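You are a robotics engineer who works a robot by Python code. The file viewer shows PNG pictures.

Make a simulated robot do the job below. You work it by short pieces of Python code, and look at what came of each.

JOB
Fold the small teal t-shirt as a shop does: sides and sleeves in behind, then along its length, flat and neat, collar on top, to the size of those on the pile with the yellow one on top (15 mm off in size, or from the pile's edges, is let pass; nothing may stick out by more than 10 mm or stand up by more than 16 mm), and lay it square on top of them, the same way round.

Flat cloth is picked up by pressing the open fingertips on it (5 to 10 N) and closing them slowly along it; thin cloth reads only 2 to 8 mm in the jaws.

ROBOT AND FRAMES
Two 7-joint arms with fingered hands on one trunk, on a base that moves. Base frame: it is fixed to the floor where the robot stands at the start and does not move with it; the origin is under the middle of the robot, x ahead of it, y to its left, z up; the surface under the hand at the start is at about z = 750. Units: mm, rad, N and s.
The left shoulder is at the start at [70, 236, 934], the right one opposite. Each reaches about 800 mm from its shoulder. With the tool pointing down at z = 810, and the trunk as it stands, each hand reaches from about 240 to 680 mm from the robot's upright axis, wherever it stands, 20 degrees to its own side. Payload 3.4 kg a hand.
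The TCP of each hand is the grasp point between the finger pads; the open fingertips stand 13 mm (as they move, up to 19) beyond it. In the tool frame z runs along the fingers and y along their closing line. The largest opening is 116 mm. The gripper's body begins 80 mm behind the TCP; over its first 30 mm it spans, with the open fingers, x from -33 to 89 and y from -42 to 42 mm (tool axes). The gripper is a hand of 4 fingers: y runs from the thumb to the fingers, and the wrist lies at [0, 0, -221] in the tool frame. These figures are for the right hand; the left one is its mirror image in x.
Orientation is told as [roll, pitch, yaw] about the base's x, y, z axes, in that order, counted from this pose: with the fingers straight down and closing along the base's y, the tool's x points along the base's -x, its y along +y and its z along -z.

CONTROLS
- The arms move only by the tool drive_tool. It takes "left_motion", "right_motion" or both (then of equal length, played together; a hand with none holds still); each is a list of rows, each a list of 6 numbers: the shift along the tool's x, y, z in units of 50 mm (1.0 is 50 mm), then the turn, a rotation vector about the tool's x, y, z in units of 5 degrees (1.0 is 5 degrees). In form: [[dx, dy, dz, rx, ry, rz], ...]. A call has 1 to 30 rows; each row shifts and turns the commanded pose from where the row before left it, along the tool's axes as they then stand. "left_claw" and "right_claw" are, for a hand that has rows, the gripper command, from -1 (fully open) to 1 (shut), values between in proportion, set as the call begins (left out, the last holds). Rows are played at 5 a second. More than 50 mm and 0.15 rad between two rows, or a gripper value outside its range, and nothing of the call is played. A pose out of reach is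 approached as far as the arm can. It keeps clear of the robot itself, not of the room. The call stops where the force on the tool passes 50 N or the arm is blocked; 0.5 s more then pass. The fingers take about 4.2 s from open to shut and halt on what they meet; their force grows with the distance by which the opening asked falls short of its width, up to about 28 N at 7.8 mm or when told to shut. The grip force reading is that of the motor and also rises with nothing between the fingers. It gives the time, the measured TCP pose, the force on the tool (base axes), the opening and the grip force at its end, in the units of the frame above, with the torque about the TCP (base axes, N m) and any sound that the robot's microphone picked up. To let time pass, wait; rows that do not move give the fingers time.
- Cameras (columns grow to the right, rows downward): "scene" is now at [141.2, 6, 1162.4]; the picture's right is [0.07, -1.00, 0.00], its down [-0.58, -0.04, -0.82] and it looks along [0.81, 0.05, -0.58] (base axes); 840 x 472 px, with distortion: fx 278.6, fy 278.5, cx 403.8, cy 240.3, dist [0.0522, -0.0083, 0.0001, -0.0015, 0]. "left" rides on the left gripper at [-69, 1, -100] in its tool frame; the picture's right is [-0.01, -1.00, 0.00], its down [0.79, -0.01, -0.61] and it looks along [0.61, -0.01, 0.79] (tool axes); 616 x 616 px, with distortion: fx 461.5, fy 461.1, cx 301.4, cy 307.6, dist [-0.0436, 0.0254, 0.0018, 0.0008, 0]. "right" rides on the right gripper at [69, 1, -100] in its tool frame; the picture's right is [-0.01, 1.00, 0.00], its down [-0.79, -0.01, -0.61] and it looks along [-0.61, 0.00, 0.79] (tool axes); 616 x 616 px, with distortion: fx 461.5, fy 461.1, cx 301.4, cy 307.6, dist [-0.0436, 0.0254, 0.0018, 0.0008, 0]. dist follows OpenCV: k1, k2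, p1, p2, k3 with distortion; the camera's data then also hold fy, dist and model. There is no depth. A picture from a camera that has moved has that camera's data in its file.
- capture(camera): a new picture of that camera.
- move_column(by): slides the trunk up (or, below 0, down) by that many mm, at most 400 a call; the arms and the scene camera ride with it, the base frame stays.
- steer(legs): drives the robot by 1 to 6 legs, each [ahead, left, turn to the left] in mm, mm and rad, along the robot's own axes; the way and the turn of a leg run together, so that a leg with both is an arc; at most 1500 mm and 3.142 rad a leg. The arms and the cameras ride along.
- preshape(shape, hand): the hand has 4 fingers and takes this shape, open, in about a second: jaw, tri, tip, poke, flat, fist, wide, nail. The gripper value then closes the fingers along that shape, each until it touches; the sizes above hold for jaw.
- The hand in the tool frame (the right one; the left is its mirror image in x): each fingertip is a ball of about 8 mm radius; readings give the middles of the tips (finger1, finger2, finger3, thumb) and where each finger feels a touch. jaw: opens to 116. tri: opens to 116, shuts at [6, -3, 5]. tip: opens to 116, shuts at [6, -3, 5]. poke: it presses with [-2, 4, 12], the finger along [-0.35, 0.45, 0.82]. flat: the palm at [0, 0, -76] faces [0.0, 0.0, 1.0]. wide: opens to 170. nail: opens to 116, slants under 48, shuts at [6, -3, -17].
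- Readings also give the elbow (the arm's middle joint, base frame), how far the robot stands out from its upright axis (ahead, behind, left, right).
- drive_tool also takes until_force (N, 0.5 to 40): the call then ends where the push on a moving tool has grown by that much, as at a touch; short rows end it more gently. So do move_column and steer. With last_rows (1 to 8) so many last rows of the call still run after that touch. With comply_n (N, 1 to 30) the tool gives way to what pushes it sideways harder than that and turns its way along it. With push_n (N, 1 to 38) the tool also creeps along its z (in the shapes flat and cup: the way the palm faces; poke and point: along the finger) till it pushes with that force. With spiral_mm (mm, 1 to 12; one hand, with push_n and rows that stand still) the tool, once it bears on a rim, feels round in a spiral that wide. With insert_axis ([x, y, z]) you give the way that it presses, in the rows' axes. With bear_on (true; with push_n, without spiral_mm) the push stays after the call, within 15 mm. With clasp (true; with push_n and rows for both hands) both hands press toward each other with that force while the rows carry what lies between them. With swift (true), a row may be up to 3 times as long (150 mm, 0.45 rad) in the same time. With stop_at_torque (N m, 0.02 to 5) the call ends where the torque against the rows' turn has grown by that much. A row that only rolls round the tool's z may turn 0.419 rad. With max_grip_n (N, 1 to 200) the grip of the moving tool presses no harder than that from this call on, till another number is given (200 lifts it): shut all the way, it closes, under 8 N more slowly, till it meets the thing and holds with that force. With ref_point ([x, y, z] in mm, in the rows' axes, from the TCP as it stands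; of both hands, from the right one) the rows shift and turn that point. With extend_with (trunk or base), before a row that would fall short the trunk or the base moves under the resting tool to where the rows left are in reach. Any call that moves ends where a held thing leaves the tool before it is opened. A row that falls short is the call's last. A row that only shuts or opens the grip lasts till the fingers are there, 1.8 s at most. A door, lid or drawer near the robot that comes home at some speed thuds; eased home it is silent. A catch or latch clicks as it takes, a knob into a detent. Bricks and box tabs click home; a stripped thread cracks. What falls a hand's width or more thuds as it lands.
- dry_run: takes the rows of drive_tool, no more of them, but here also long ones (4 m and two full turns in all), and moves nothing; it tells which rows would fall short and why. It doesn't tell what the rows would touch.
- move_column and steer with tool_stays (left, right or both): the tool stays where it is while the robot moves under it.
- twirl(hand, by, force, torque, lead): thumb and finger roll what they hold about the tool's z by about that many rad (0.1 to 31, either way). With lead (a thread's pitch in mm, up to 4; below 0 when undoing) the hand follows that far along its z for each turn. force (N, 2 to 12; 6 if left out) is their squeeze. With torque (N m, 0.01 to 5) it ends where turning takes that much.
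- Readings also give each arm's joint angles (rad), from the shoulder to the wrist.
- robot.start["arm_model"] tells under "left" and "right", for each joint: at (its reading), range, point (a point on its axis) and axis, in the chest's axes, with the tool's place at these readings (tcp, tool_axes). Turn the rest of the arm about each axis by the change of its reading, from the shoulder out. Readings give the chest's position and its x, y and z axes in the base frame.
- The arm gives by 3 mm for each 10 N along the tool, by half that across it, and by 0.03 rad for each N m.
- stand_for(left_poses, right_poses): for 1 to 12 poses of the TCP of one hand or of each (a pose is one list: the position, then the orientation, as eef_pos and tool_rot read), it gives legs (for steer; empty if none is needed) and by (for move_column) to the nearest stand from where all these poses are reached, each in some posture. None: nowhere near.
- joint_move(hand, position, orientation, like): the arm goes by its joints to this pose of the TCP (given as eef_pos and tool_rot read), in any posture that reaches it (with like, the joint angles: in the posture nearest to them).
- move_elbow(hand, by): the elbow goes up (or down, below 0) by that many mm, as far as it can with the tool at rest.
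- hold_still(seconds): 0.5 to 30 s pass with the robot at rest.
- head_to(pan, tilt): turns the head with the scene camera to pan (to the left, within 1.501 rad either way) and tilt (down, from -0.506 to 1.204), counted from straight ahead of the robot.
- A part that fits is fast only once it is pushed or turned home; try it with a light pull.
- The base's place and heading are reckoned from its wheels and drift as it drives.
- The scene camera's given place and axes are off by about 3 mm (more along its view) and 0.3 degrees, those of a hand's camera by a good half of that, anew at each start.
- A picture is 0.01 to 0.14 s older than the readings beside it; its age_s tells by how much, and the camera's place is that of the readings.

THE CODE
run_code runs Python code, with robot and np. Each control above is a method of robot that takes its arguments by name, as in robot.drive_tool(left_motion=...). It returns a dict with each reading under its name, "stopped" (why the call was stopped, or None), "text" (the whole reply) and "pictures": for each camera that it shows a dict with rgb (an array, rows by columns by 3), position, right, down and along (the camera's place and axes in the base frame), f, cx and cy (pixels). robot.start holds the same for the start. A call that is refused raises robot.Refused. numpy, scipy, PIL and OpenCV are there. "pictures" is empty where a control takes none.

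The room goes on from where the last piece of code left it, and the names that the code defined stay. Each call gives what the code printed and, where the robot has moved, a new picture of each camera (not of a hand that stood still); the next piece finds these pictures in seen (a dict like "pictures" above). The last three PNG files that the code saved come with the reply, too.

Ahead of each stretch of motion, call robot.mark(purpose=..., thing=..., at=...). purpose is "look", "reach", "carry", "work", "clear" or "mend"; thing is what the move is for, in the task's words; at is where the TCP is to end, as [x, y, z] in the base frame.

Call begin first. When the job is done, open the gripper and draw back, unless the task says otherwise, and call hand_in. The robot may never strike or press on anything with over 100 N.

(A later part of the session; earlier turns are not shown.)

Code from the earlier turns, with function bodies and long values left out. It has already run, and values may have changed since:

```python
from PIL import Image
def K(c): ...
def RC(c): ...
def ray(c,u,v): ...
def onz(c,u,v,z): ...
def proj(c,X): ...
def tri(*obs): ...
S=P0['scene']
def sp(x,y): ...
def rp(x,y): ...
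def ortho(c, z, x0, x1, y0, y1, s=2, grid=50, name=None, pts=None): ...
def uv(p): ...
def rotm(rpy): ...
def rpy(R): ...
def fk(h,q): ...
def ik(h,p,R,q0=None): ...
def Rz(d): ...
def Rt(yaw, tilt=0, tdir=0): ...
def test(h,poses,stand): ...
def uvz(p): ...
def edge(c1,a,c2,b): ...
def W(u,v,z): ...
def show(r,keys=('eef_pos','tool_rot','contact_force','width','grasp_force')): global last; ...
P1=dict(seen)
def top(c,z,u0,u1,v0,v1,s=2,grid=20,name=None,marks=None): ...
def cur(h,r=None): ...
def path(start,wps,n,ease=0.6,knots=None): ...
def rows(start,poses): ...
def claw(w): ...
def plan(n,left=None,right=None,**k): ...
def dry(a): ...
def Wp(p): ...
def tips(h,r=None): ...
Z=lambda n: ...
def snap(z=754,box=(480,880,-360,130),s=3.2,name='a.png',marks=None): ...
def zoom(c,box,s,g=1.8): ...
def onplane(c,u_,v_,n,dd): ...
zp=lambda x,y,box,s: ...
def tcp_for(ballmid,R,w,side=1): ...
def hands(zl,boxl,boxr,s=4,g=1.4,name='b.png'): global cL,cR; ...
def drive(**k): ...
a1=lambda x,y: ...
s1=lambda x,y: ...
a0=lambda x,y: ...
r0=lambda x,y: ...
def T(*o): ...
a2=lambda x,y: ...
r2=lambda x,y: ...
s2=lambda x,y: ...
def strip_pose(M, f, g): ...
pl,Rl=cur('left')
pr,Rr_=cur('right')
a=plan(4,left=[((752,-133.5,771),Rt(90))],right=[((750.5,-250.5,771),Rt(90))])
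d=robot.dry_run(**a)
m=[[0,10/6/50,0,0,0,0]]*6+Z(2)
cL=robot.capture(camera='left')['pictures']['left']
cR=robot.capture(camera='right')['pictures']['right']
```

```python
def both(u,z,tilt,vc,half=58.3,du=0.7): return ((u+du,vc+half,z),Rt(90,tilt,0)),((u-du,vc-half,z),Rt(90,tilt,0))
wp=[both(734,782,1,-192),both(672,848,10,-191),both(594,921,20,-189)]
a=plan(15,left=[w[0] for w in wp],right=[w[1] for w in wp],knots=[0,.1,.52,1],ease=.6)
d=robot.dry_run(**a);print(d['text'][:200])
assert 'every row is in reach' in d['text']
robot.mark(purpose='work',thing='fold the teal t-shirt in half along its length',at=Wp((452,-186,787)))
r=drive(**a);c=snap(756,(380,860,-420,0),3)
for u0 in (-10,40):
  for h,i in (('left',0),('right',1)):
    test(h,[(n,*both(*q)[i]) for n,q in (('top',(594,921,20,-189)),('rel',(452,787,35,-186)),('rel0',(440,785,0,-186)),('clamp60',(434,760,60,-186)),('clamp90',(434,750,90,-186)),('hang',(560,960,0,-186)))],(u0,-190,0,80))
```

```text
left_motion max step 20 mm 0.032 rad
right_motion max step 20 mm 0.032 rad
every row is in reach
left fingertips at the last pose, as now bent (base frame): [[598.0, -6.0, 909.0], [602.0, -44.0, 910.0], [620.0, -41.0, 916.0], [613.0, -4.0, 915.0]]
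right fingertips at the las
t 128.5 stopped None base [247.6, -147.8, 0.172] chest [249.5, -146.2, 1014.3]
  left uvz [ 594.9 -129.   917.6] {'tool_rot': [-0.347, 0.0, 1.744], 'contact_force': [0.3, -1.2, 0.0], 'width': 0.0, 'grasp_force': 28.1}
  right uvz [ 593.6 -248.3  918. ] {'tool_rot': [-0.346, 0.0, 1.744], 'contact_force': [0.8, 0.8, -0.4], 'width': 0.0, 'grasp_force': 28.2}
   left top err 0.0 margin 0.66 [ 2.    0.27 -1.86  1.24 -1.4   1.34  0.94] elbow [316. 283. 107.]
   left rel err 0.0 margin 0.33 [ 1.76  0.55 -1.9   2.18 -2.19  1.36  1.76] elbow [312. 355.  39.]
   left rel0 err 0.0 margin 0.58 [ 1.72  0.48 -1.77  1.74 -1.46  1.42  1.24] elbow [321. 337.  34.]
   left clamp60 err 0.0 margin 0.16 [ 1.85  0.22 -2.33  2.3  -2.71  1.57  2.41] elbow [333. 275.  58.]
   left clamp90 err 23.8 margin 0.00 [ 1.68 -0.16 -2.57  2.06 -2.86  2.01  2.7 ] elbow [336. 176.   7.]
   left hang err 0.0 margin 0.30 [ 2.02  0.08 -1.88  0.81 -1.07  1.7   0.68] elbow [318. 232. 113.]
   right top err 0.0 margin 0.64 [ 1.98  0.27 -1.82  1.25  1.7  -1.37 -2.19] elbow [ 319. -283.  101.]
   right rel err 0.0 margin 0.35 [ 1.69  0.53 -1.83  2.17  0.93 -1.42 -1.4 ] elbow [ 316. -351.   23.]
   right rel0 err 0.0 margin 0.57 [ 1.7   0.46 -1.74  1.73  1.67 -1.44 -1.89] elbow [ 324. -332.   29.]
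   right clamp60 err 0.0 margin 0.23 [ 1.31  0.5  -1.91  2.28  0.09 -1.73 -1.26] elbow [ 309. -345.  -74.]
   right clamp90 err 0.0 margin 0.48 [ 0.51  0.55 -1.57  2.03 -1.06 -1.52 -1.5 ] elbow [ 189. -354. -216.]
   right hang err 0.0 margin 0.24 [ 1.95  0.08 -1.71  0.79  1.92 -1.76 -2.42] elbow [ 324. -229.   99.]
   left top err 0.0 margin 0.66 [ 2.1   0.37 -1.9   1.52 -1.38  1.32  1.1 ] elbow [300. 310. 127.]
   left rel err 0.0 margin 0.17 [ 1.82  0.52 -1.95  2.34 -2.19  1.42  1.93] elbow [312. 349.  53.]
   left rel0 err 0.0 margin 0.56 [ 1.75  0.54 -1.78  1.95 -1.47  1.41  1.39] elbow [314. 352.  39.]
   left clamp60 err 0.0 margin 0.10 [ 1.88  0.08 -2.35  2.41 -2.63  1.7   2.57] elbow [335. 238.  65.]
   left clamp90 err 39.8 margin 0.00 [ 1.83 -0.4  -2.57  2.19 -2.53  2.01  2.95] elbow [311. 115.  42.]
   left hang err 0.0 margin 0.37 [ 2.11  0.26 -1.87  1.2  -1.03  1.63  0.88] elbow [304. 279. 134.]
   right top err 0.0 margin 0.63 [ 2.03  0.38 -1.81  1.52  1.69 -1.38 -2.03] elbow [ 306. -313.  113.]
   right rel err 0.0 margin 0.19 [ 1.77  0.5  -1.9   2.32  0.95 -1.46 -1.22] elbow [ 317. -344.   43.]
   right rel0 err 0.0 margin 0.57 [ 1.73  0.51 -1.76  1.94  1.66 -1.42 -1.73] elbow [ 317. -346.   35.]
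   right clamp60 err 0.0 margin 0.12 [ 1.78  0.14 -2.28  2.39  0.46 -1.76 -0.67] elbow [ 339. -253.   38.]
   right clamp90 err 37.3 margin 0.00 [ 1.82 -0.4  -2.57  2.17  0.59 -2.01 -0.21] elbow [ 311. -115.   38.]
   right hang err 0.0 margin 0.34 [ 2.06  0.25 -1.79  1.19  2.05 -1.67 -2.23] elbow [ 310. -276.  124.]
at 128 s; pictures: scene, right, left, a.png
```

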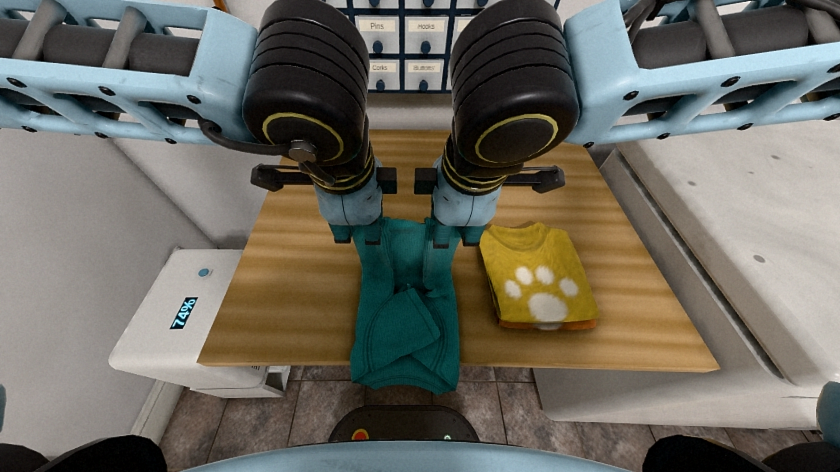

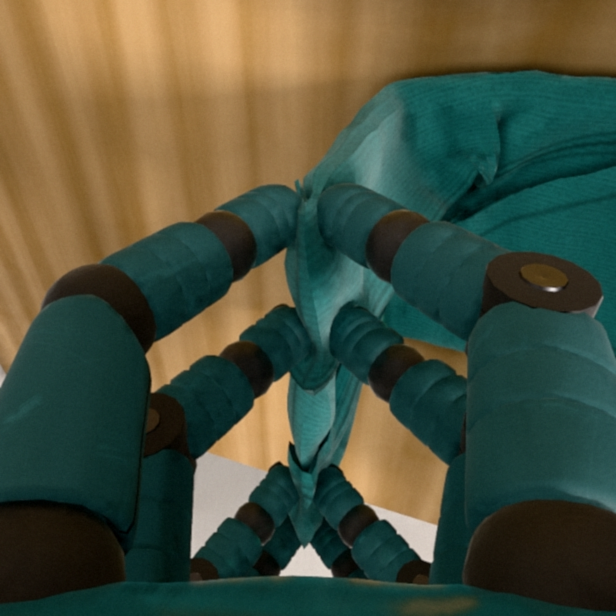

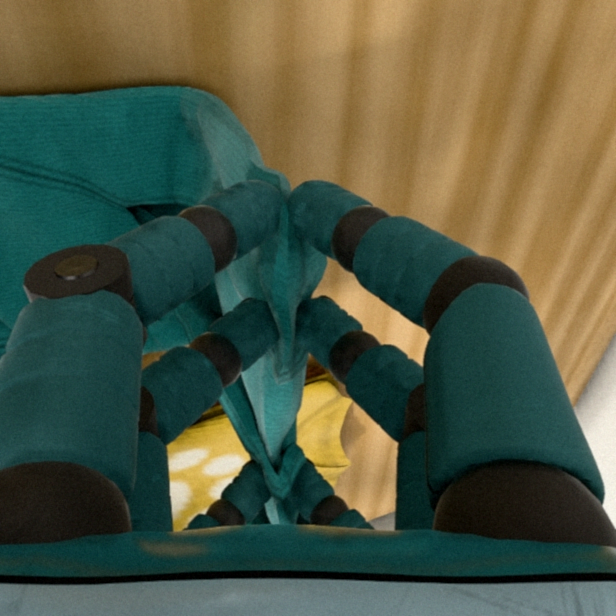

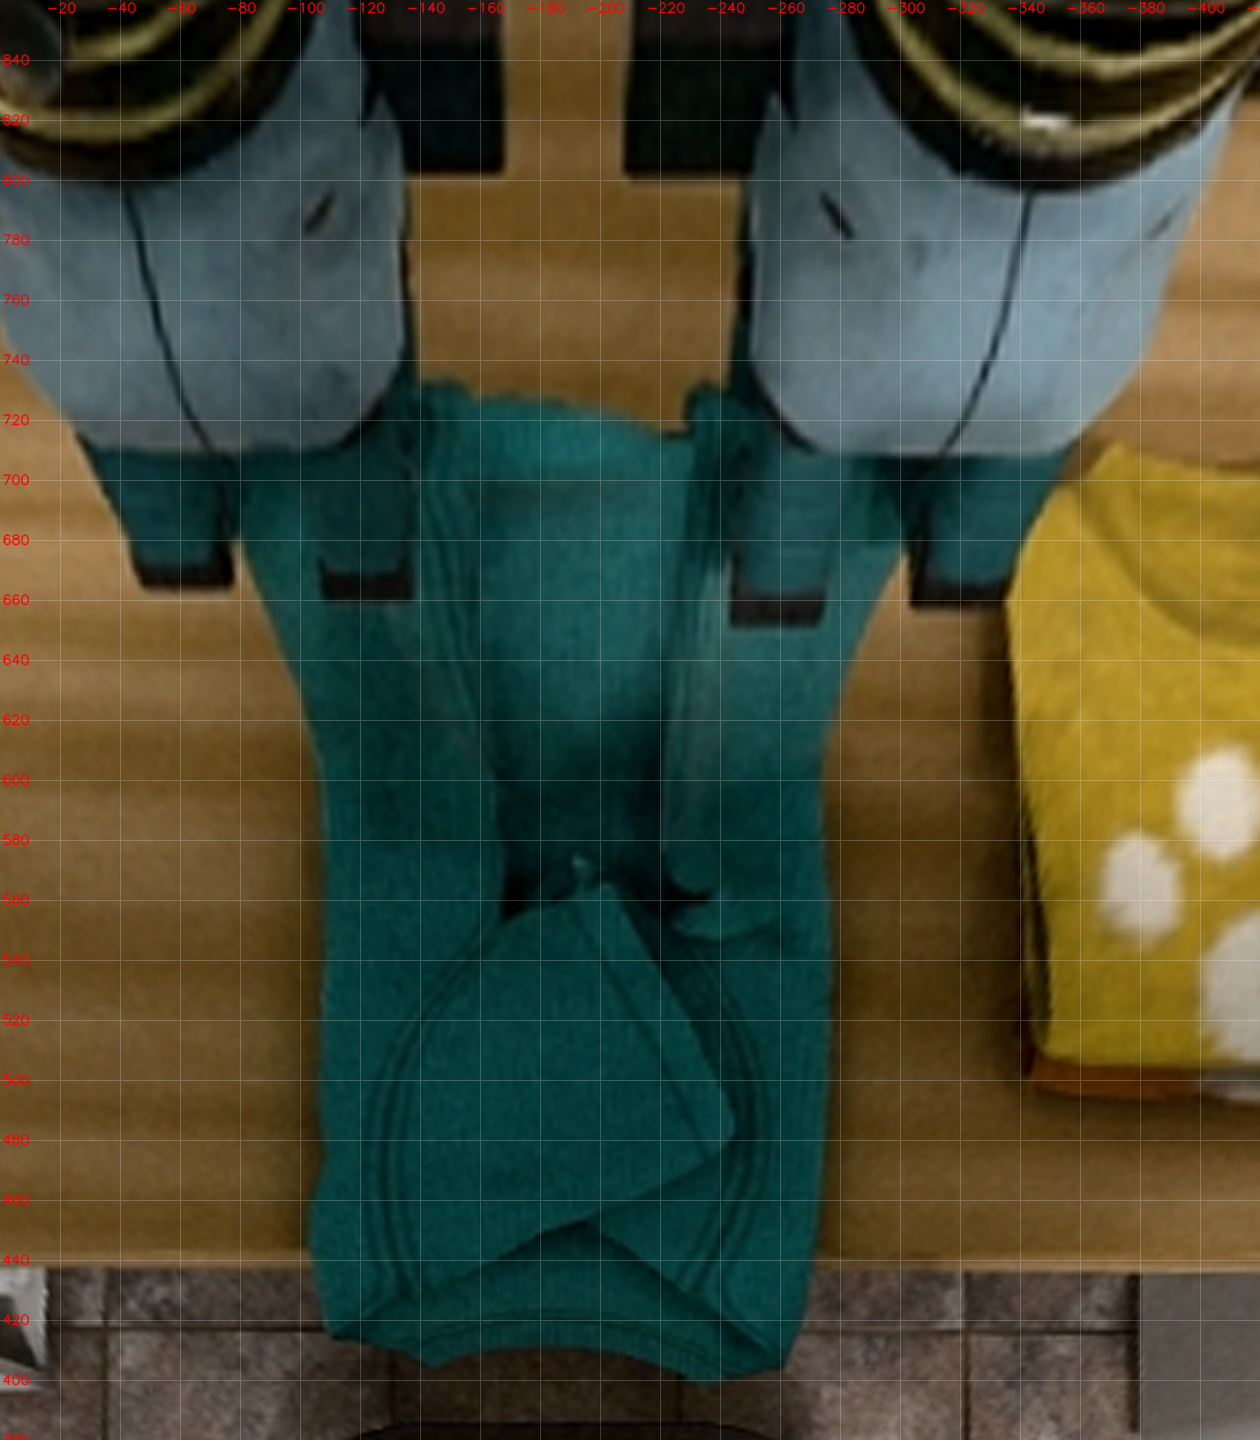

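```python
for u0,dz in ((-50,80),(-80,80),(-60,30)):
  print(u0,dz)
  for h,i in (('left',0),):
    test(h,[(n,*both(*q)[i]) for n,q in (('top',(594,918,20,-189)),('rel',(452,787,35,-186)),('clamp55',(434,760,55,-186)),('clamp70',(434,752,70,-186)),('clamp80',(434,750,80,-186)),('lift',(480,850,40,-186)),('hang',(520,960,10,-186)))],(u0,-190,0,dz))
cS3=c
# freezer top edge and the pile
for a_,b_ in [((586,168),(630,124)),((775,296),(822,389))]:
    print('freezer',T((S,*a_),(P1['scene'],*b_)))
```

```text
-50 80
   left top err 0.0 margin 0.56 [ 1.92  0.15 -1.83  0.96 -1.42  1.36  0.79] elbow [328. 250.  88.]
   left rel err 0.0 margin 0.48 [ 1.72  0.54 -1.87  2.04 -2.18  1.31  1.64] elbow [315. 352.  30.]
   left clamp55 err 0.0 margin 0.19 [ 1.79  0.38 -2.21  2.19 -2.68  1.42  2.16] elbow [328. 315.  41.]
   left clamp70 err 0.0 margin 0.03 [ 1.83  0.09 -2.47  2.15 -2.84  1.6   2.53] elbow [338. 243.  50.]
   left clamp80 err 4.7 margin 0.00 [ 1.78 -0.07 -2.57  2.07 -2.86  1.76  2.67] elbow [338. 202.  35.]
   left lift err 0.0 margin 0.51 [ 1.87  0.53 -1.86  2.   -2.1   1.3   1.59] elbow [308. 351.  67.]
   left hang err 0.0 margin 0.45 [ 2.05  0.24 -1.81  1.13 -1.23  1.56  0.85] elbow [312. 274. 121.]
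-80 80
   left top err 0.0 margin 0.41 [ 1.85  0.01 -1.8   0.63 -1.43  1.39  0.62] elbow [332. 209.  71.]
   left rel err 0.0 margin 0.59 [ 1.69  0.52 -1.84  1.92 -2.17  1.27  1.56] elbow [318. 347.  24.]
   left clamp55 err 0.0 margin 0.18 [ 1.76  0.4  -2.18  2.1  -2.68  1.34  2.08] elbow [327. 322.  33.]
   left clamp70 err 0.0 margin 0.00 [ 1.82  0.13 -2.46  2.06 -2.86  1.51  2.48] elbow [338. 254.  48.]
   left clamp80 err 8.1 margin 0.00 [ 1.8  -0.05 -2.57  1.99 -2.86  1.66  2.64] elbow [338. 207.  39.]
   left lift err 0.0 margin 0.63 [ 1.84  0.51 -1.85  1.88 -2.1   1.26  1.51] elbow [313. 345.  61.]
   left hang err 0.0 margin 0.42 [ 2.    0.14 -1.8   0.9  -1.25  1.58  0.73] elbow [320. 245. 109.]
-60 30
   left top err 0.0 margin 0.45 [ 1.98  0.05 -1.83  0.72 -1.34  1.45  0.65] elbow [322. 221. 103.]
   left rel err 0.0 margin 0.50 [ 1.83  0.54 -1.82  2.01 -2.04  1.33  1.56] elbow [309. 354.  58.]
   left clamp55 err 0.0 margin 0.28 [ 1.87  0.45 -2.1   2.23 -2.56  1.41  2.04] elbow [317. 333.  63.]
   left clamp70 err 0.0 margin 0.09 [ 1.96  0.19 -2.38  2.23 -2.77  1.55  2.43] elbow [327. 268.  84.]
   left clamp80 err 0.0 margin 0.03 [ 1.94  0.01 -2.51  2.17 -2.83  1.71  2.62] elbow [331. 221.  78.]
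   left lift err 0.0 margin 0.57 [ 1.96  0.53 -1.8   1.94 -1.97  1.32  1.49] elbow [300. 351.  90.]
   left hang err 0.0 margin 0.37 [ 2.13  0.13 -1.85  0.9  -1.13  1.64  0.73] elbow [304. 245. 140.]
freezer (array([ 986.2, -732.7,  807. ]), [4.9, 4.9])
freezer (array([ 415.3, -689.9,  805.2]), [13.4, 13.4])
at 128 s; pictures: none, as the robot has not moved
```

```python
r=robot.steer(legs=[[-255,0,0]],tool_stays='both');show(r);print(r['text'][-900:])
r=robot.head_to(pan=0.0,tilt=0.85);show(r)
c=snap(756,(380,860,-560,0),2.6)
```

```text
t 134.2 stopped None base [-5.8, -192.7, 0.18] chest [-2.4, -193.4, 1014.2]
  left uvz [ 592.1 -129.9  918.2] {'tool_rot': [-0.349, -0.002, 1.745], 'contact_force': [-0.4, -1.1, 0.2], 'width': 0.0, 'grasp_force': 28.2}
  right uvz [ 591.4 -248.3  917.9] {'tool_rot': [-0.353, 0.0, 1.745], 'contact_force': [0.2, 0.3, 0.0], 'width': 0.0, 'grasp_force': 27.3}
pe: jaw
left_fingertips: [[-19.1, 10.4, 4.9], [18.7, 11.3, 3.9], [19.0, -6.7, 5.0], [-19.0, -6.8, 5.1]]
left_joint angles: [1.869, 0.209, -1.688, 1.061, -1.555, 1.433, 0.85]
left_elbow: [274.0, 126.0, 1091.0]
right_eef_pos: [625.5, -141.8, 917.9]
right_tool_rot: [-0.353, 0.0, 1.745]
right_contact_force: [0.2, 0.3, 0.0]
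right_torque: [0.02, 0.1, 0.0]
right_width: 0.0
right_grasp_force: 27.3
right_shape: jaw
right_fingertips: [[18.7, 12.3, 4.4], [-18.7, 15.4, 2.4], [-18.4, -3.5, 4.3], [17.6, -6.8, 4.4]]
right_joint angles: [1.922, 0.222, -1.778, 1.089, 1.663, -1.386, -2.278]
right_elbow: [365.0, -400.0, 1103.0]
trunk travel left (down, up): [-521.0, 419.0]
robot x, y, heading: [-5.8, -192.7, 0.18]
stands out: [670.0, 260.0, 330.0, 340.0]
chest position: [-2.4, -193.4, 1014.2]
chest axes: [[0.9839, 0.1789, -0.0037], [-0.1789, 0.9839, 0.0], [0.0037, 0.0006, 1.0]]
head pan, tilt: [0.0, 0.951]
t 135.6 stopped None base [-5.7, -192.7, 0.18] chest [-2.2, -193.3, 1014.2]
  left uvz [ 592.4 -129.8  918.4] {'tool_rot': [-0.351, -0.002, 1.745], 'contact_force': [-0.4, -1.2, 0.4], 'width': 0.0, 'grasp_force': 27.9}
  right uvz [ 591.5 -248.2  918. ] {'tool_rot': [-0.353, 0.0, 1.745], 'contact_force': [0.1, 0.2, 0.1], 'width': 0.0, 'grasp_force': 28.4}
at 136 s; pictures: scene, a.png
```

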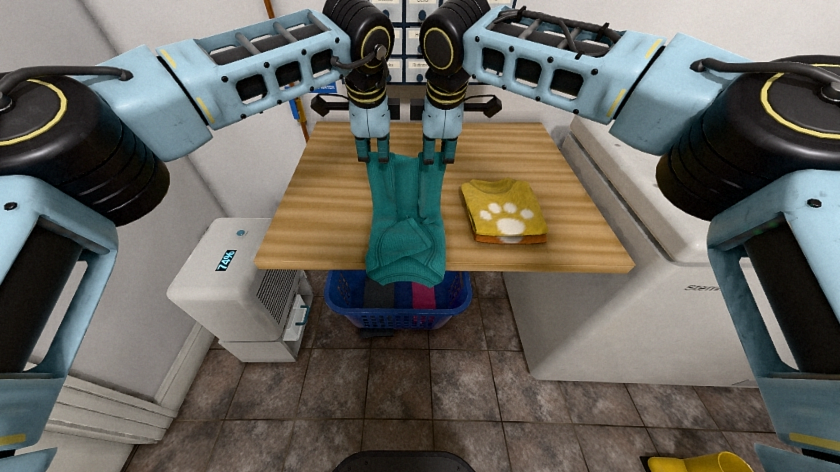

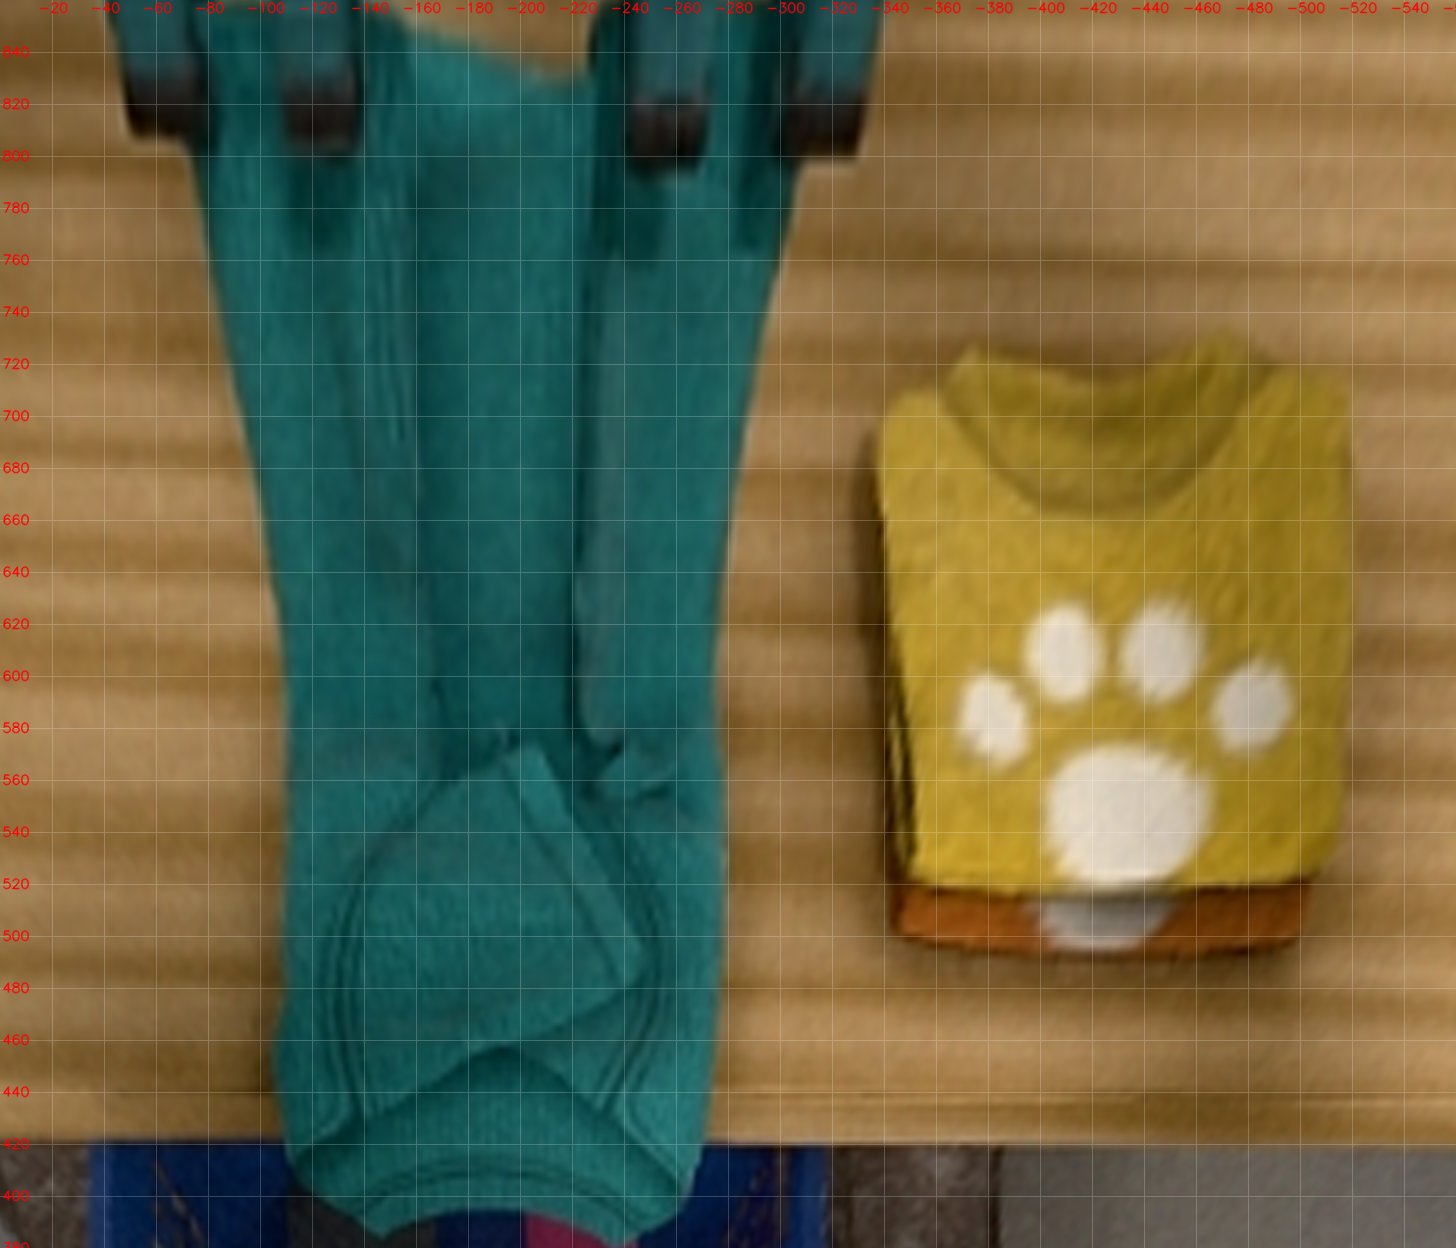

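```python
cS4=c
def px(c,u,v,z): return tuple(proj(c,W(u,v,z))[0])
print(uvz(cS4['position']))
for n,p3,p4 in [('colL',(404,-144),(384,-147)),('colR',(398.5,-237),(381,-240)),('shL',(414,-111),(408,-113)),('shR',(403,-261),(395,-263)),('cross',(453,-195),(457,-196)),('cuff',(567,-202),(572,-205)),('cufftip',(484,-245),(492,-247)),('pileColL',(712,-372),(727,-374))]:
    print(n,T((cS3,*px(cS3,*p3,756)),(cS4,*px(cS4,*p4,756))))
S1=P1['scene']
for n,p1,p4 in [('colL',(716,-374),(727,-374)),('colR',(722,-475),(731,-473)),('NL',(510,-353),(521,-352)),('NR',(519,-515),(528,-511)),('toe1',(566,-383),(583,-383)),('toe2',(595,-410),(609,-409)),('toe3',(596,-448),(610,-446)),('toe4',(573,-483),(589,-481)),('shR',(700,-519),(712,-516)),('shL',(690,-338),(703,-339)),('oL',(499,-346),(500,-345)),('oR',(502,-502),(500,-500))]:
    print(n,T((S1,*px(S1,*p1,751)),(cS4,*px(cS4,*p4,756))))
print('table',uv(onz(cS4,256,265,750)),uv(onz(cS4,634,266,750)),'earlier',uv(onz(S1,197,363,750)),uv(onz(S1,719,368,750)))
print('boots',uv(onz(cS4,645,457,0)),uv(onz(cS4,645,457,100)),uv(onz(cS4,755,465,250)),'freezer foot',uv(onz(cS4,531,378,0)))
Image.fromarray(zoom(cS4,(340,190,480,300),10,1.6)).save('a.png')
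```

```text
[  93.3 -189.3 1223.1]
colL (array([ 409.3, -141.8,  715.5]), [1.5, 1.5])
colR (array([ 402.8, -242.4,  720.5]), [1.5, 1.5])
shL (array([ 415.7, -110.2,  744.7]), [1.0, 1.0])
shR (array([ 405.1, -264.5,  740.3]), [1.0, 1.0])
cross (array([ 451.2, -195.4,  763.4]), [0.5, 0.5])
cuff (array([ 562.6, -203.2,  765.2]), [1.5, 1.5])
cufftip (array([ 479.7, -244.2,  770.3]), [1.0, 1.0])
pileColL (array([ 691.9, -362.8,  781.5]), [1.0, 1.0])
colL (array([ 692. , -362.8,  781.4]), [1.0, 1.0])
colR (array([ 700. , -458.7,  778.4]), [0.6, 0.6])
NL (array([ 500.2, -343.7,  778.5]), [0.5, 0.5])
NR (array([ 509.7, -497.5,  775.7]), [0.0, 0.0])
toe1 (array([ 548.2, -368.2,  788.8]), [1.1, 1.1])
toe2 (array([ 577. , -394.7,  784.6]), [0.8, 0.8])
toe3 (array([ 577.8, -429.6,  784.8]), [0.5, 0.5])
toe4 (array([ 555.2, -460.6,  787.4]), [0.7, 0.7])
shR (array([ 675.4, -496.3,  783.4]), [0.4, 0.4])
shL (array([ 665.5, -328.5,  784.3]), [1.3, 1.3])
oL (array([ 495.8, -343.1,  760.7]), [0.4, 0.4])
oR (array([ 500.9, -500.2,  754.7]), [0.6, 0.6])
table [436.3 117.2] [ 439.1 -655.6] earlier [444.4 127.5] [ 443.1 -656. ]
boots [  194.8 -1003.5] [ 186.5 -937. ] [  166.6 -1110.1] freezer foot [ 428.9 -698.6]
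at 136 s; pictures: a.png
```

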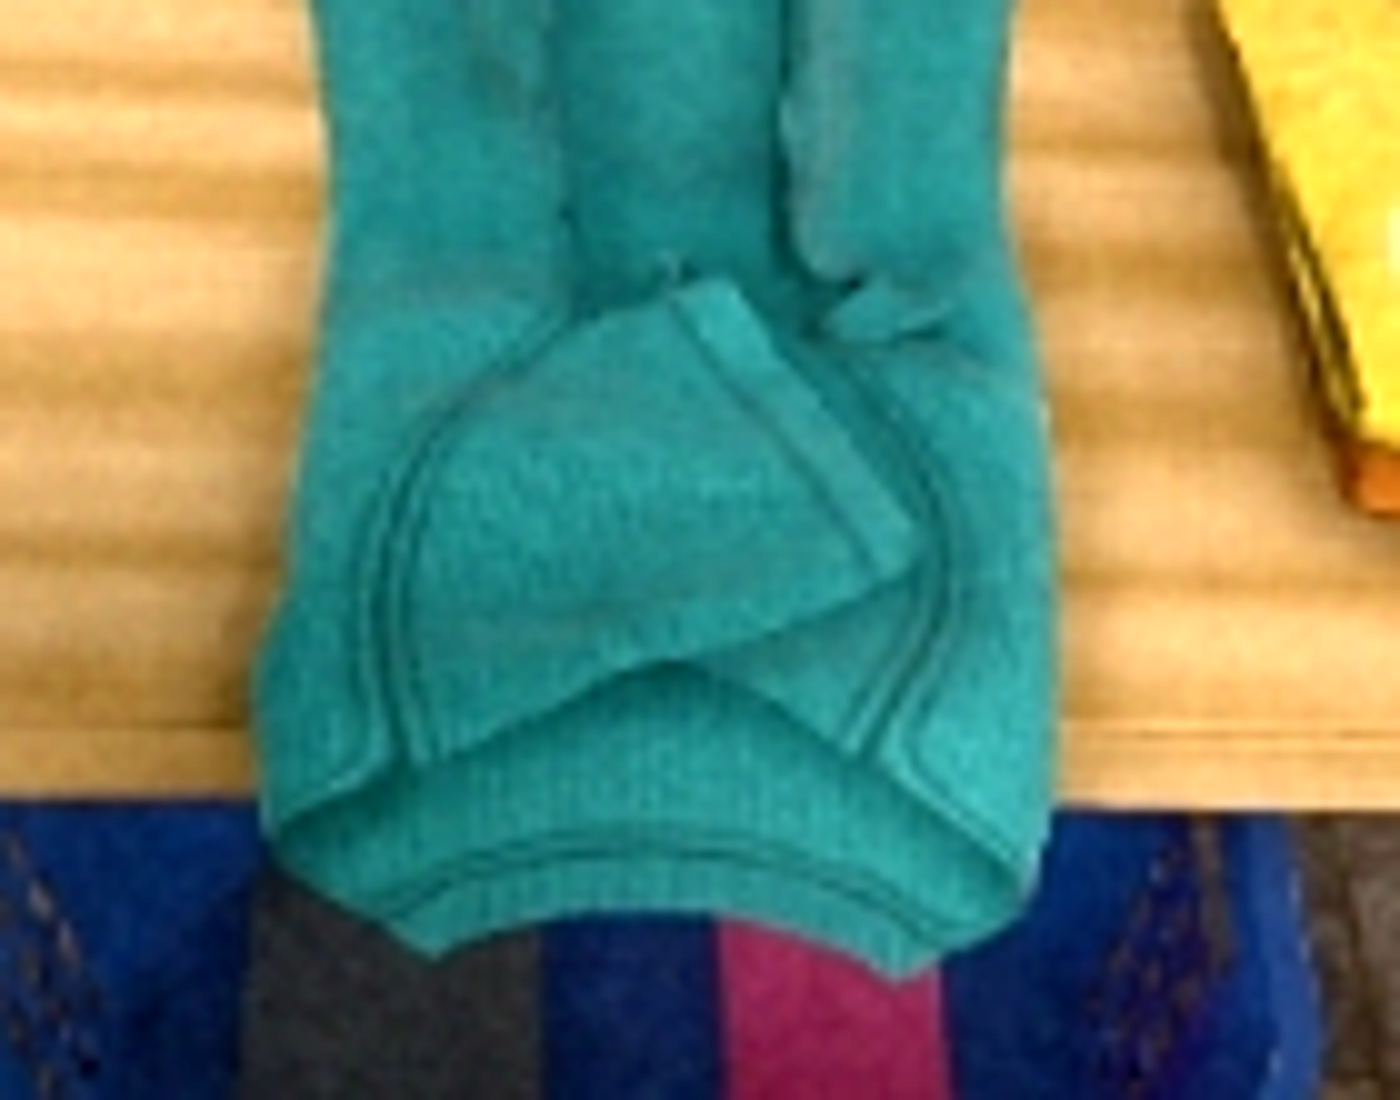

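```python
wp=[both(530,856,28,-187.5,59),both(462,790,35,-186.5,59)]
a=plan(15,left=[w[0] for w in wp],right=[w[1] for w in wp],knots=[0,.48,1],ease=.7)
d=robot.dry_run(**a);print(d['text'][:200])
assert 'every row is in reach' in d['text']
r=drive(**a);c=snap(765,(360,720,-360,-40),3.5)
hands(762,(380,640,-290,-80),(380,640,-300,-90),4.2,1.3)
```

```text
left_motion max step 16 mm 0.025 rad
right_motion max step 16 mm 0.025 rad
every row is in reach
left fingertips at the last pose, as now bent (base frame): [[469.0, -28.0, 780.0], [474.0, -65.0, 780.0], [489.0, -63.0, 790.0], [482.0, -25.0, 789.0]]
right fingertips at the l
t 139.7 stopped None base [-5.7, -192.7, 0.18] chest [-3.0, -193.4, 1014.2]
  left uvz [ 461.8 -127.6  789.7] {'tool_rot': [-0.607, 0.002, 1.747], 'contact_force': [1.0, -0.1, 0.9], 'width': 0.0, 'grasp_force': 28.1}
  right uvz [ 460.3 -245.3  790.6] {'tool_rot': [-0.611, -0.004, 1.745], 'contact_force': [0.8, 0.5, 0.0], 'width': 0.2, 'grasp_force': 27.6}
at 140 s; pictures: scene, right, left, a.png, b.png
```

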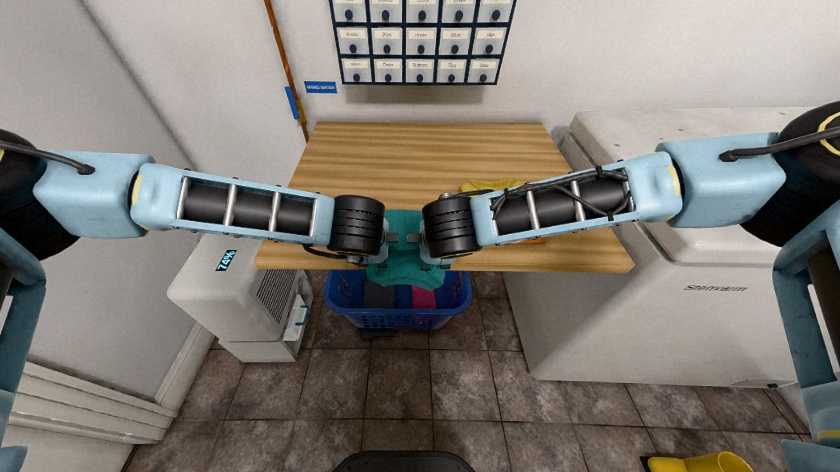

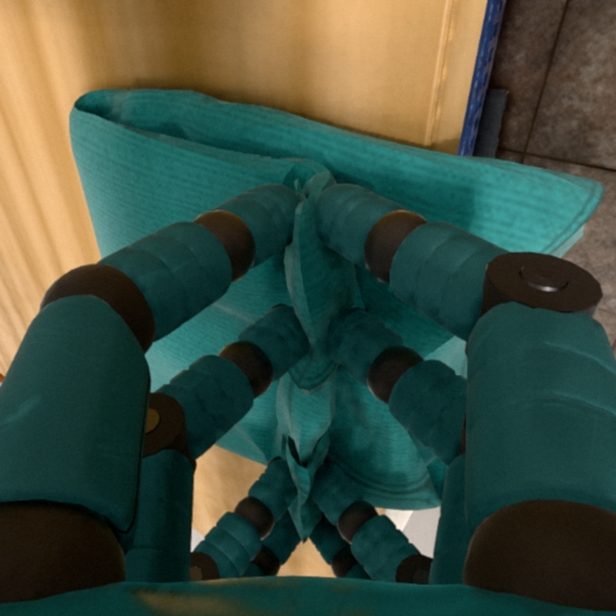

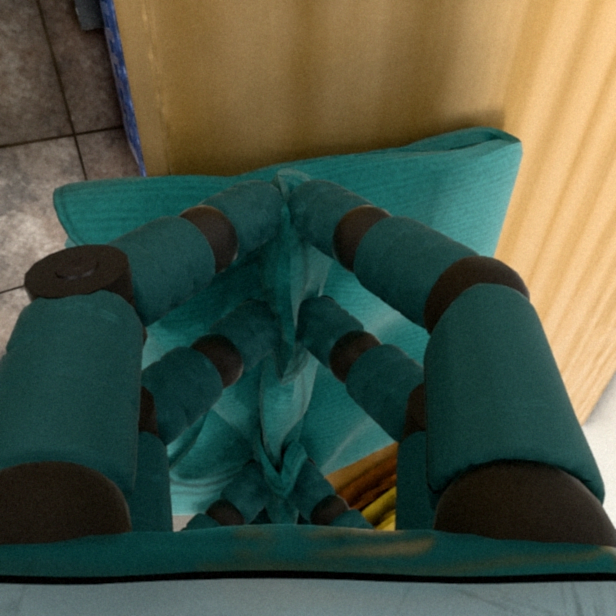

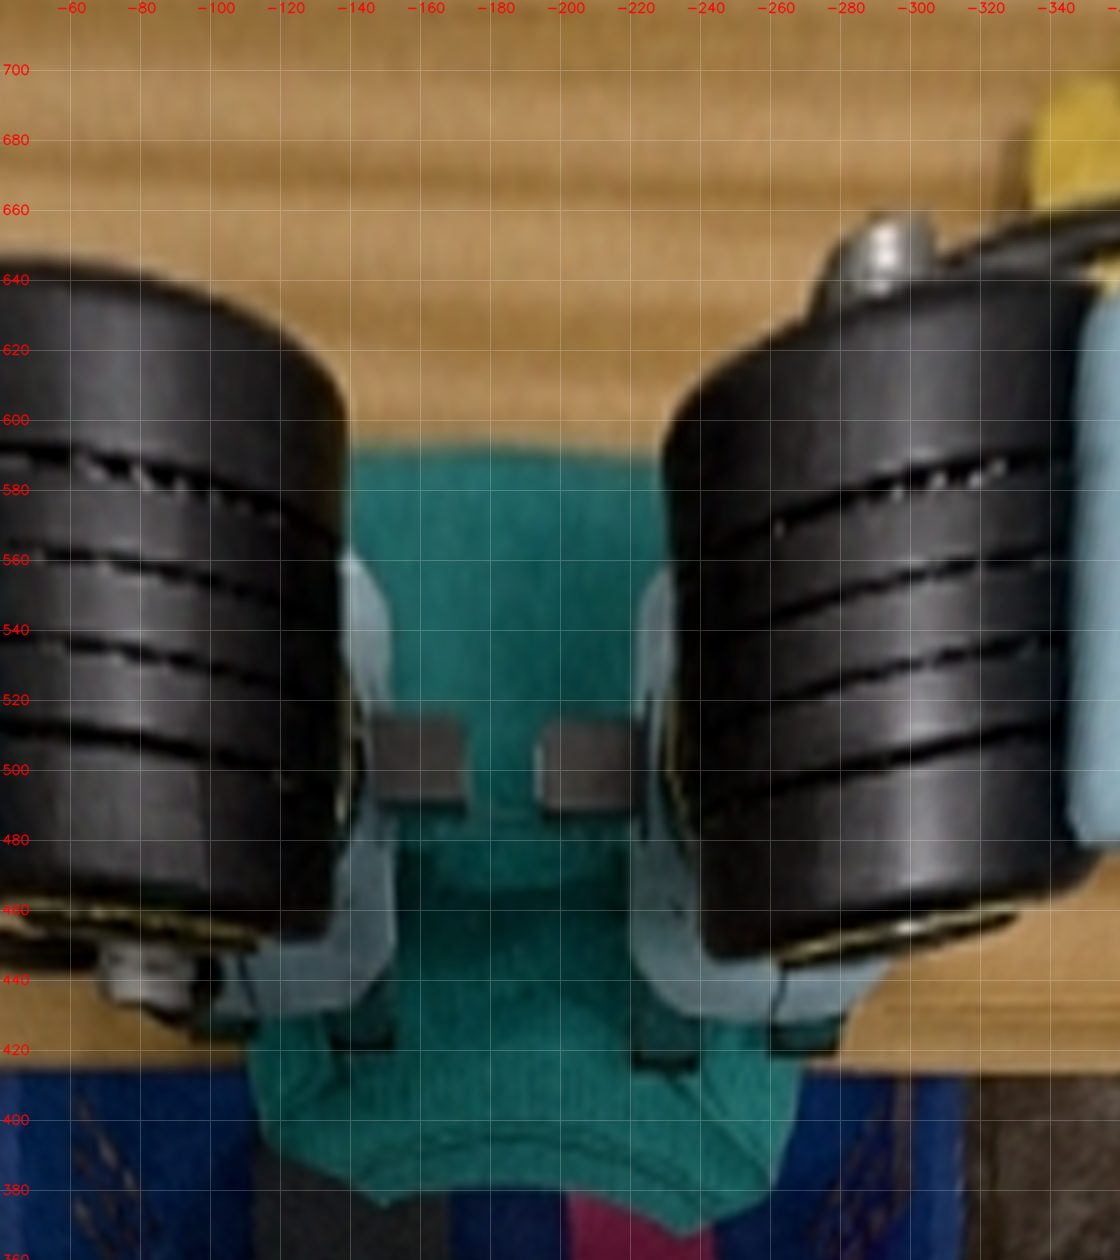

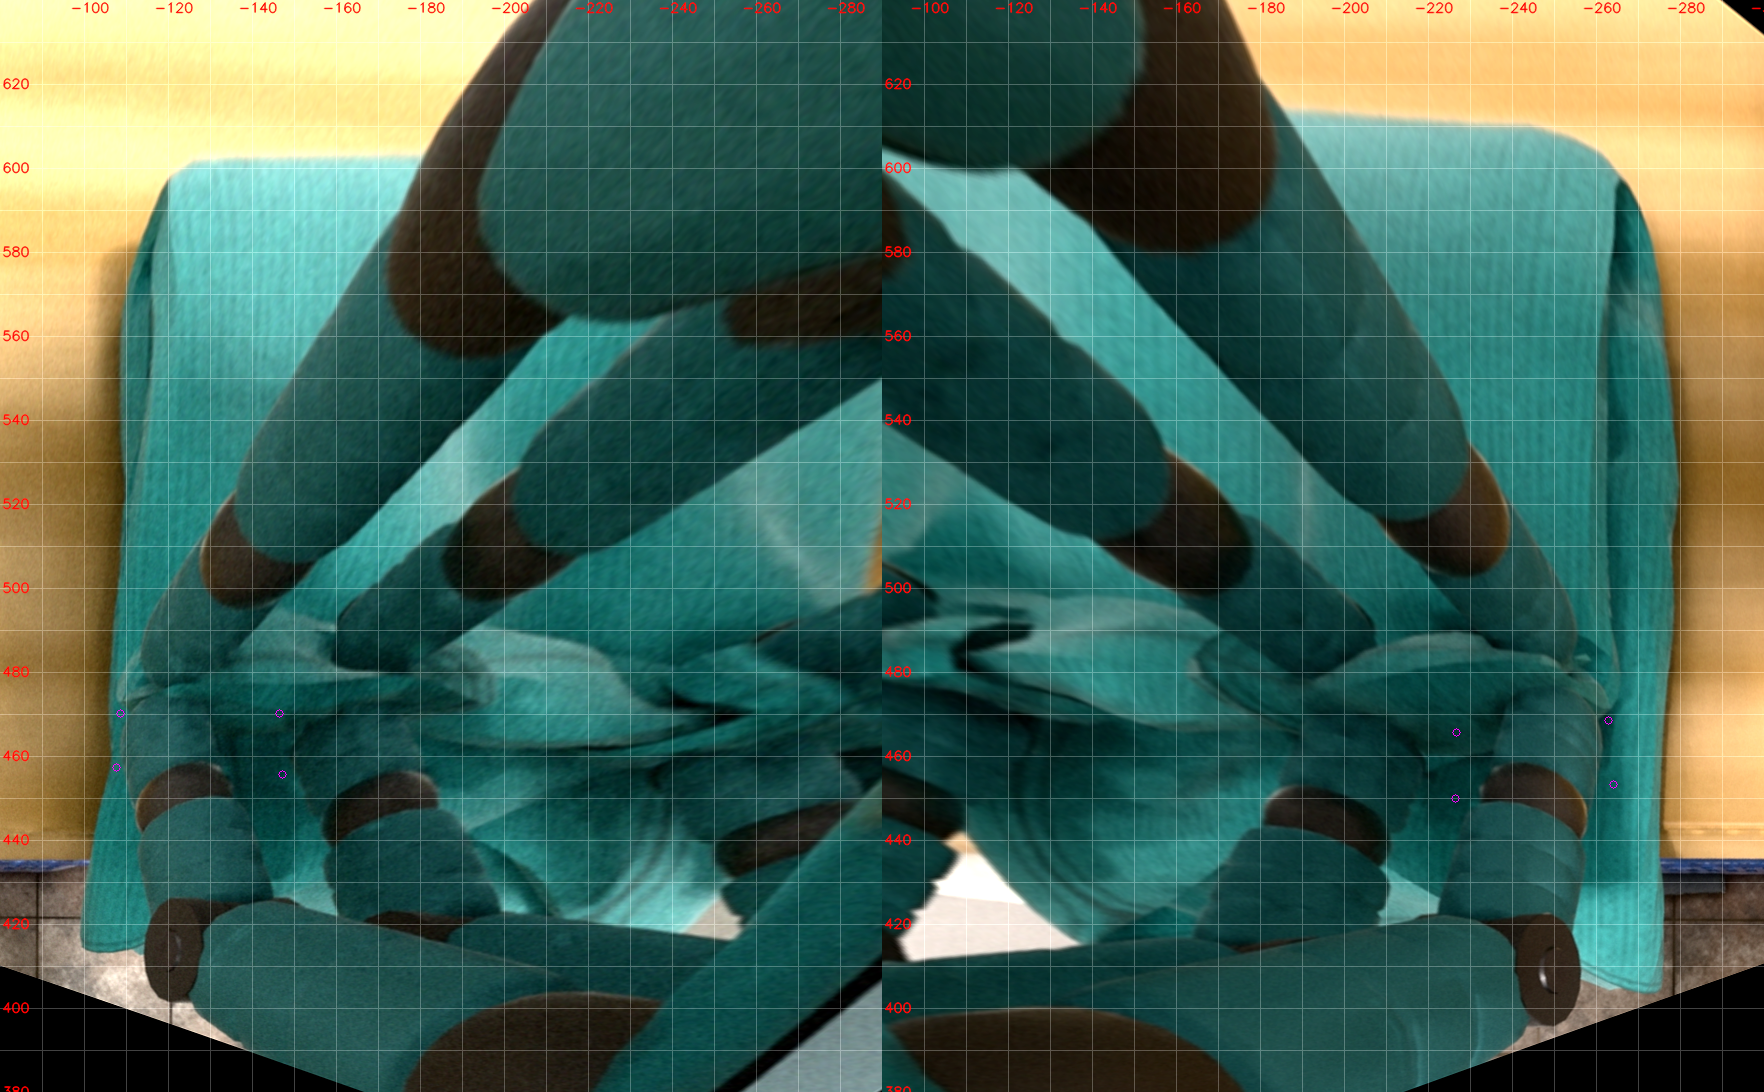

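```python
w=both(451,788,37,-186.5,59);a=plan(3,left=[w[0]],right=[w[1]]);r=drive(**a)
robot.mark(purpose='clear',thing='hem of the teal t-shirt',at=Wp((436,-186,796)))
wp=[both(448,791,37,-186.5,59),both(436,796,37,-186.5,59)]
a=plan(10,left=[w[0] for w in wp],right=[w[1] for w in wp],knots=[0,.4,1],ease=.2)
r=drive(**a,left_claw=claw(44),right_claw=claw(44));print(tips('left'),tips('right'))
cL=robot.capture(camera='left')['pictures']['left'];cR=robot.capture(camera='right')['pictures']['right']
Image.fromarray(np.hstack([zoom(cL,(170,110,470,540),3,1.5),zoom(cR,(140,110,440,540),3,1.5)])).save('b.png')
```

```text
left_motion max step 4 mm 0.016 rad
right_motion max step 4 mm 0.015 rad
t 141.3 stopped None base [-5.7, -192.7, 0.18] chest [-3.1, -193.5, 1014.2]
  left uvz [ 452.  -127.2  788.4] {'tool_rot': [-0.644, 0.002, 1.745], 'contact_force': [1.6, -1.4, 0.2], 'width': 0.0, 'grasp_force': 27.9}
  right uvz [ 450.7 -246.   787.8] {'tool_rot': [-0.64, 0.004, 1.745], 'contact_force': [0.9, 0.9, -0.4], 'width': 0.2, 'grasp_force': 28.5}
left_motion max step 2 mm 0.001 rad
right_motion max step 2 mm 0.002 rad
t 144.1 stopped None base [-5.7, -192.7, 0.18] chest [-3.2, -193.4, 1014.2]
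  left uvz [ 436.4 -127.8  795.9] {'tool_rot': [-0.646, 0.002, 1.745], 'contact_force': [0.5, -0.6, 0.8], 'width': 45.2, 'grasp_force': 0.0}
  right uvz [ 435.1 -245.6  795.3] {'tool_rot': [-0.649, 0.003, 1.745], 'contact_force': [0.3, 0.0, 0.2], 'width': 44.8, 'grasp_force': 0.0}
[[415.0, -108.1, 774.3], [414.2, -146.6, 773.6], [462.8, -146.2, 811.3], [462.9, -108.9, 812.1]] [[413.3, -264.4, 773.9], [414.6, -226.2, 772.9], [460.8, -226.4, 809.8], [460.7, -263.1, 810.2]]
at 144 s; pictures: scene, right, left, b.png
```

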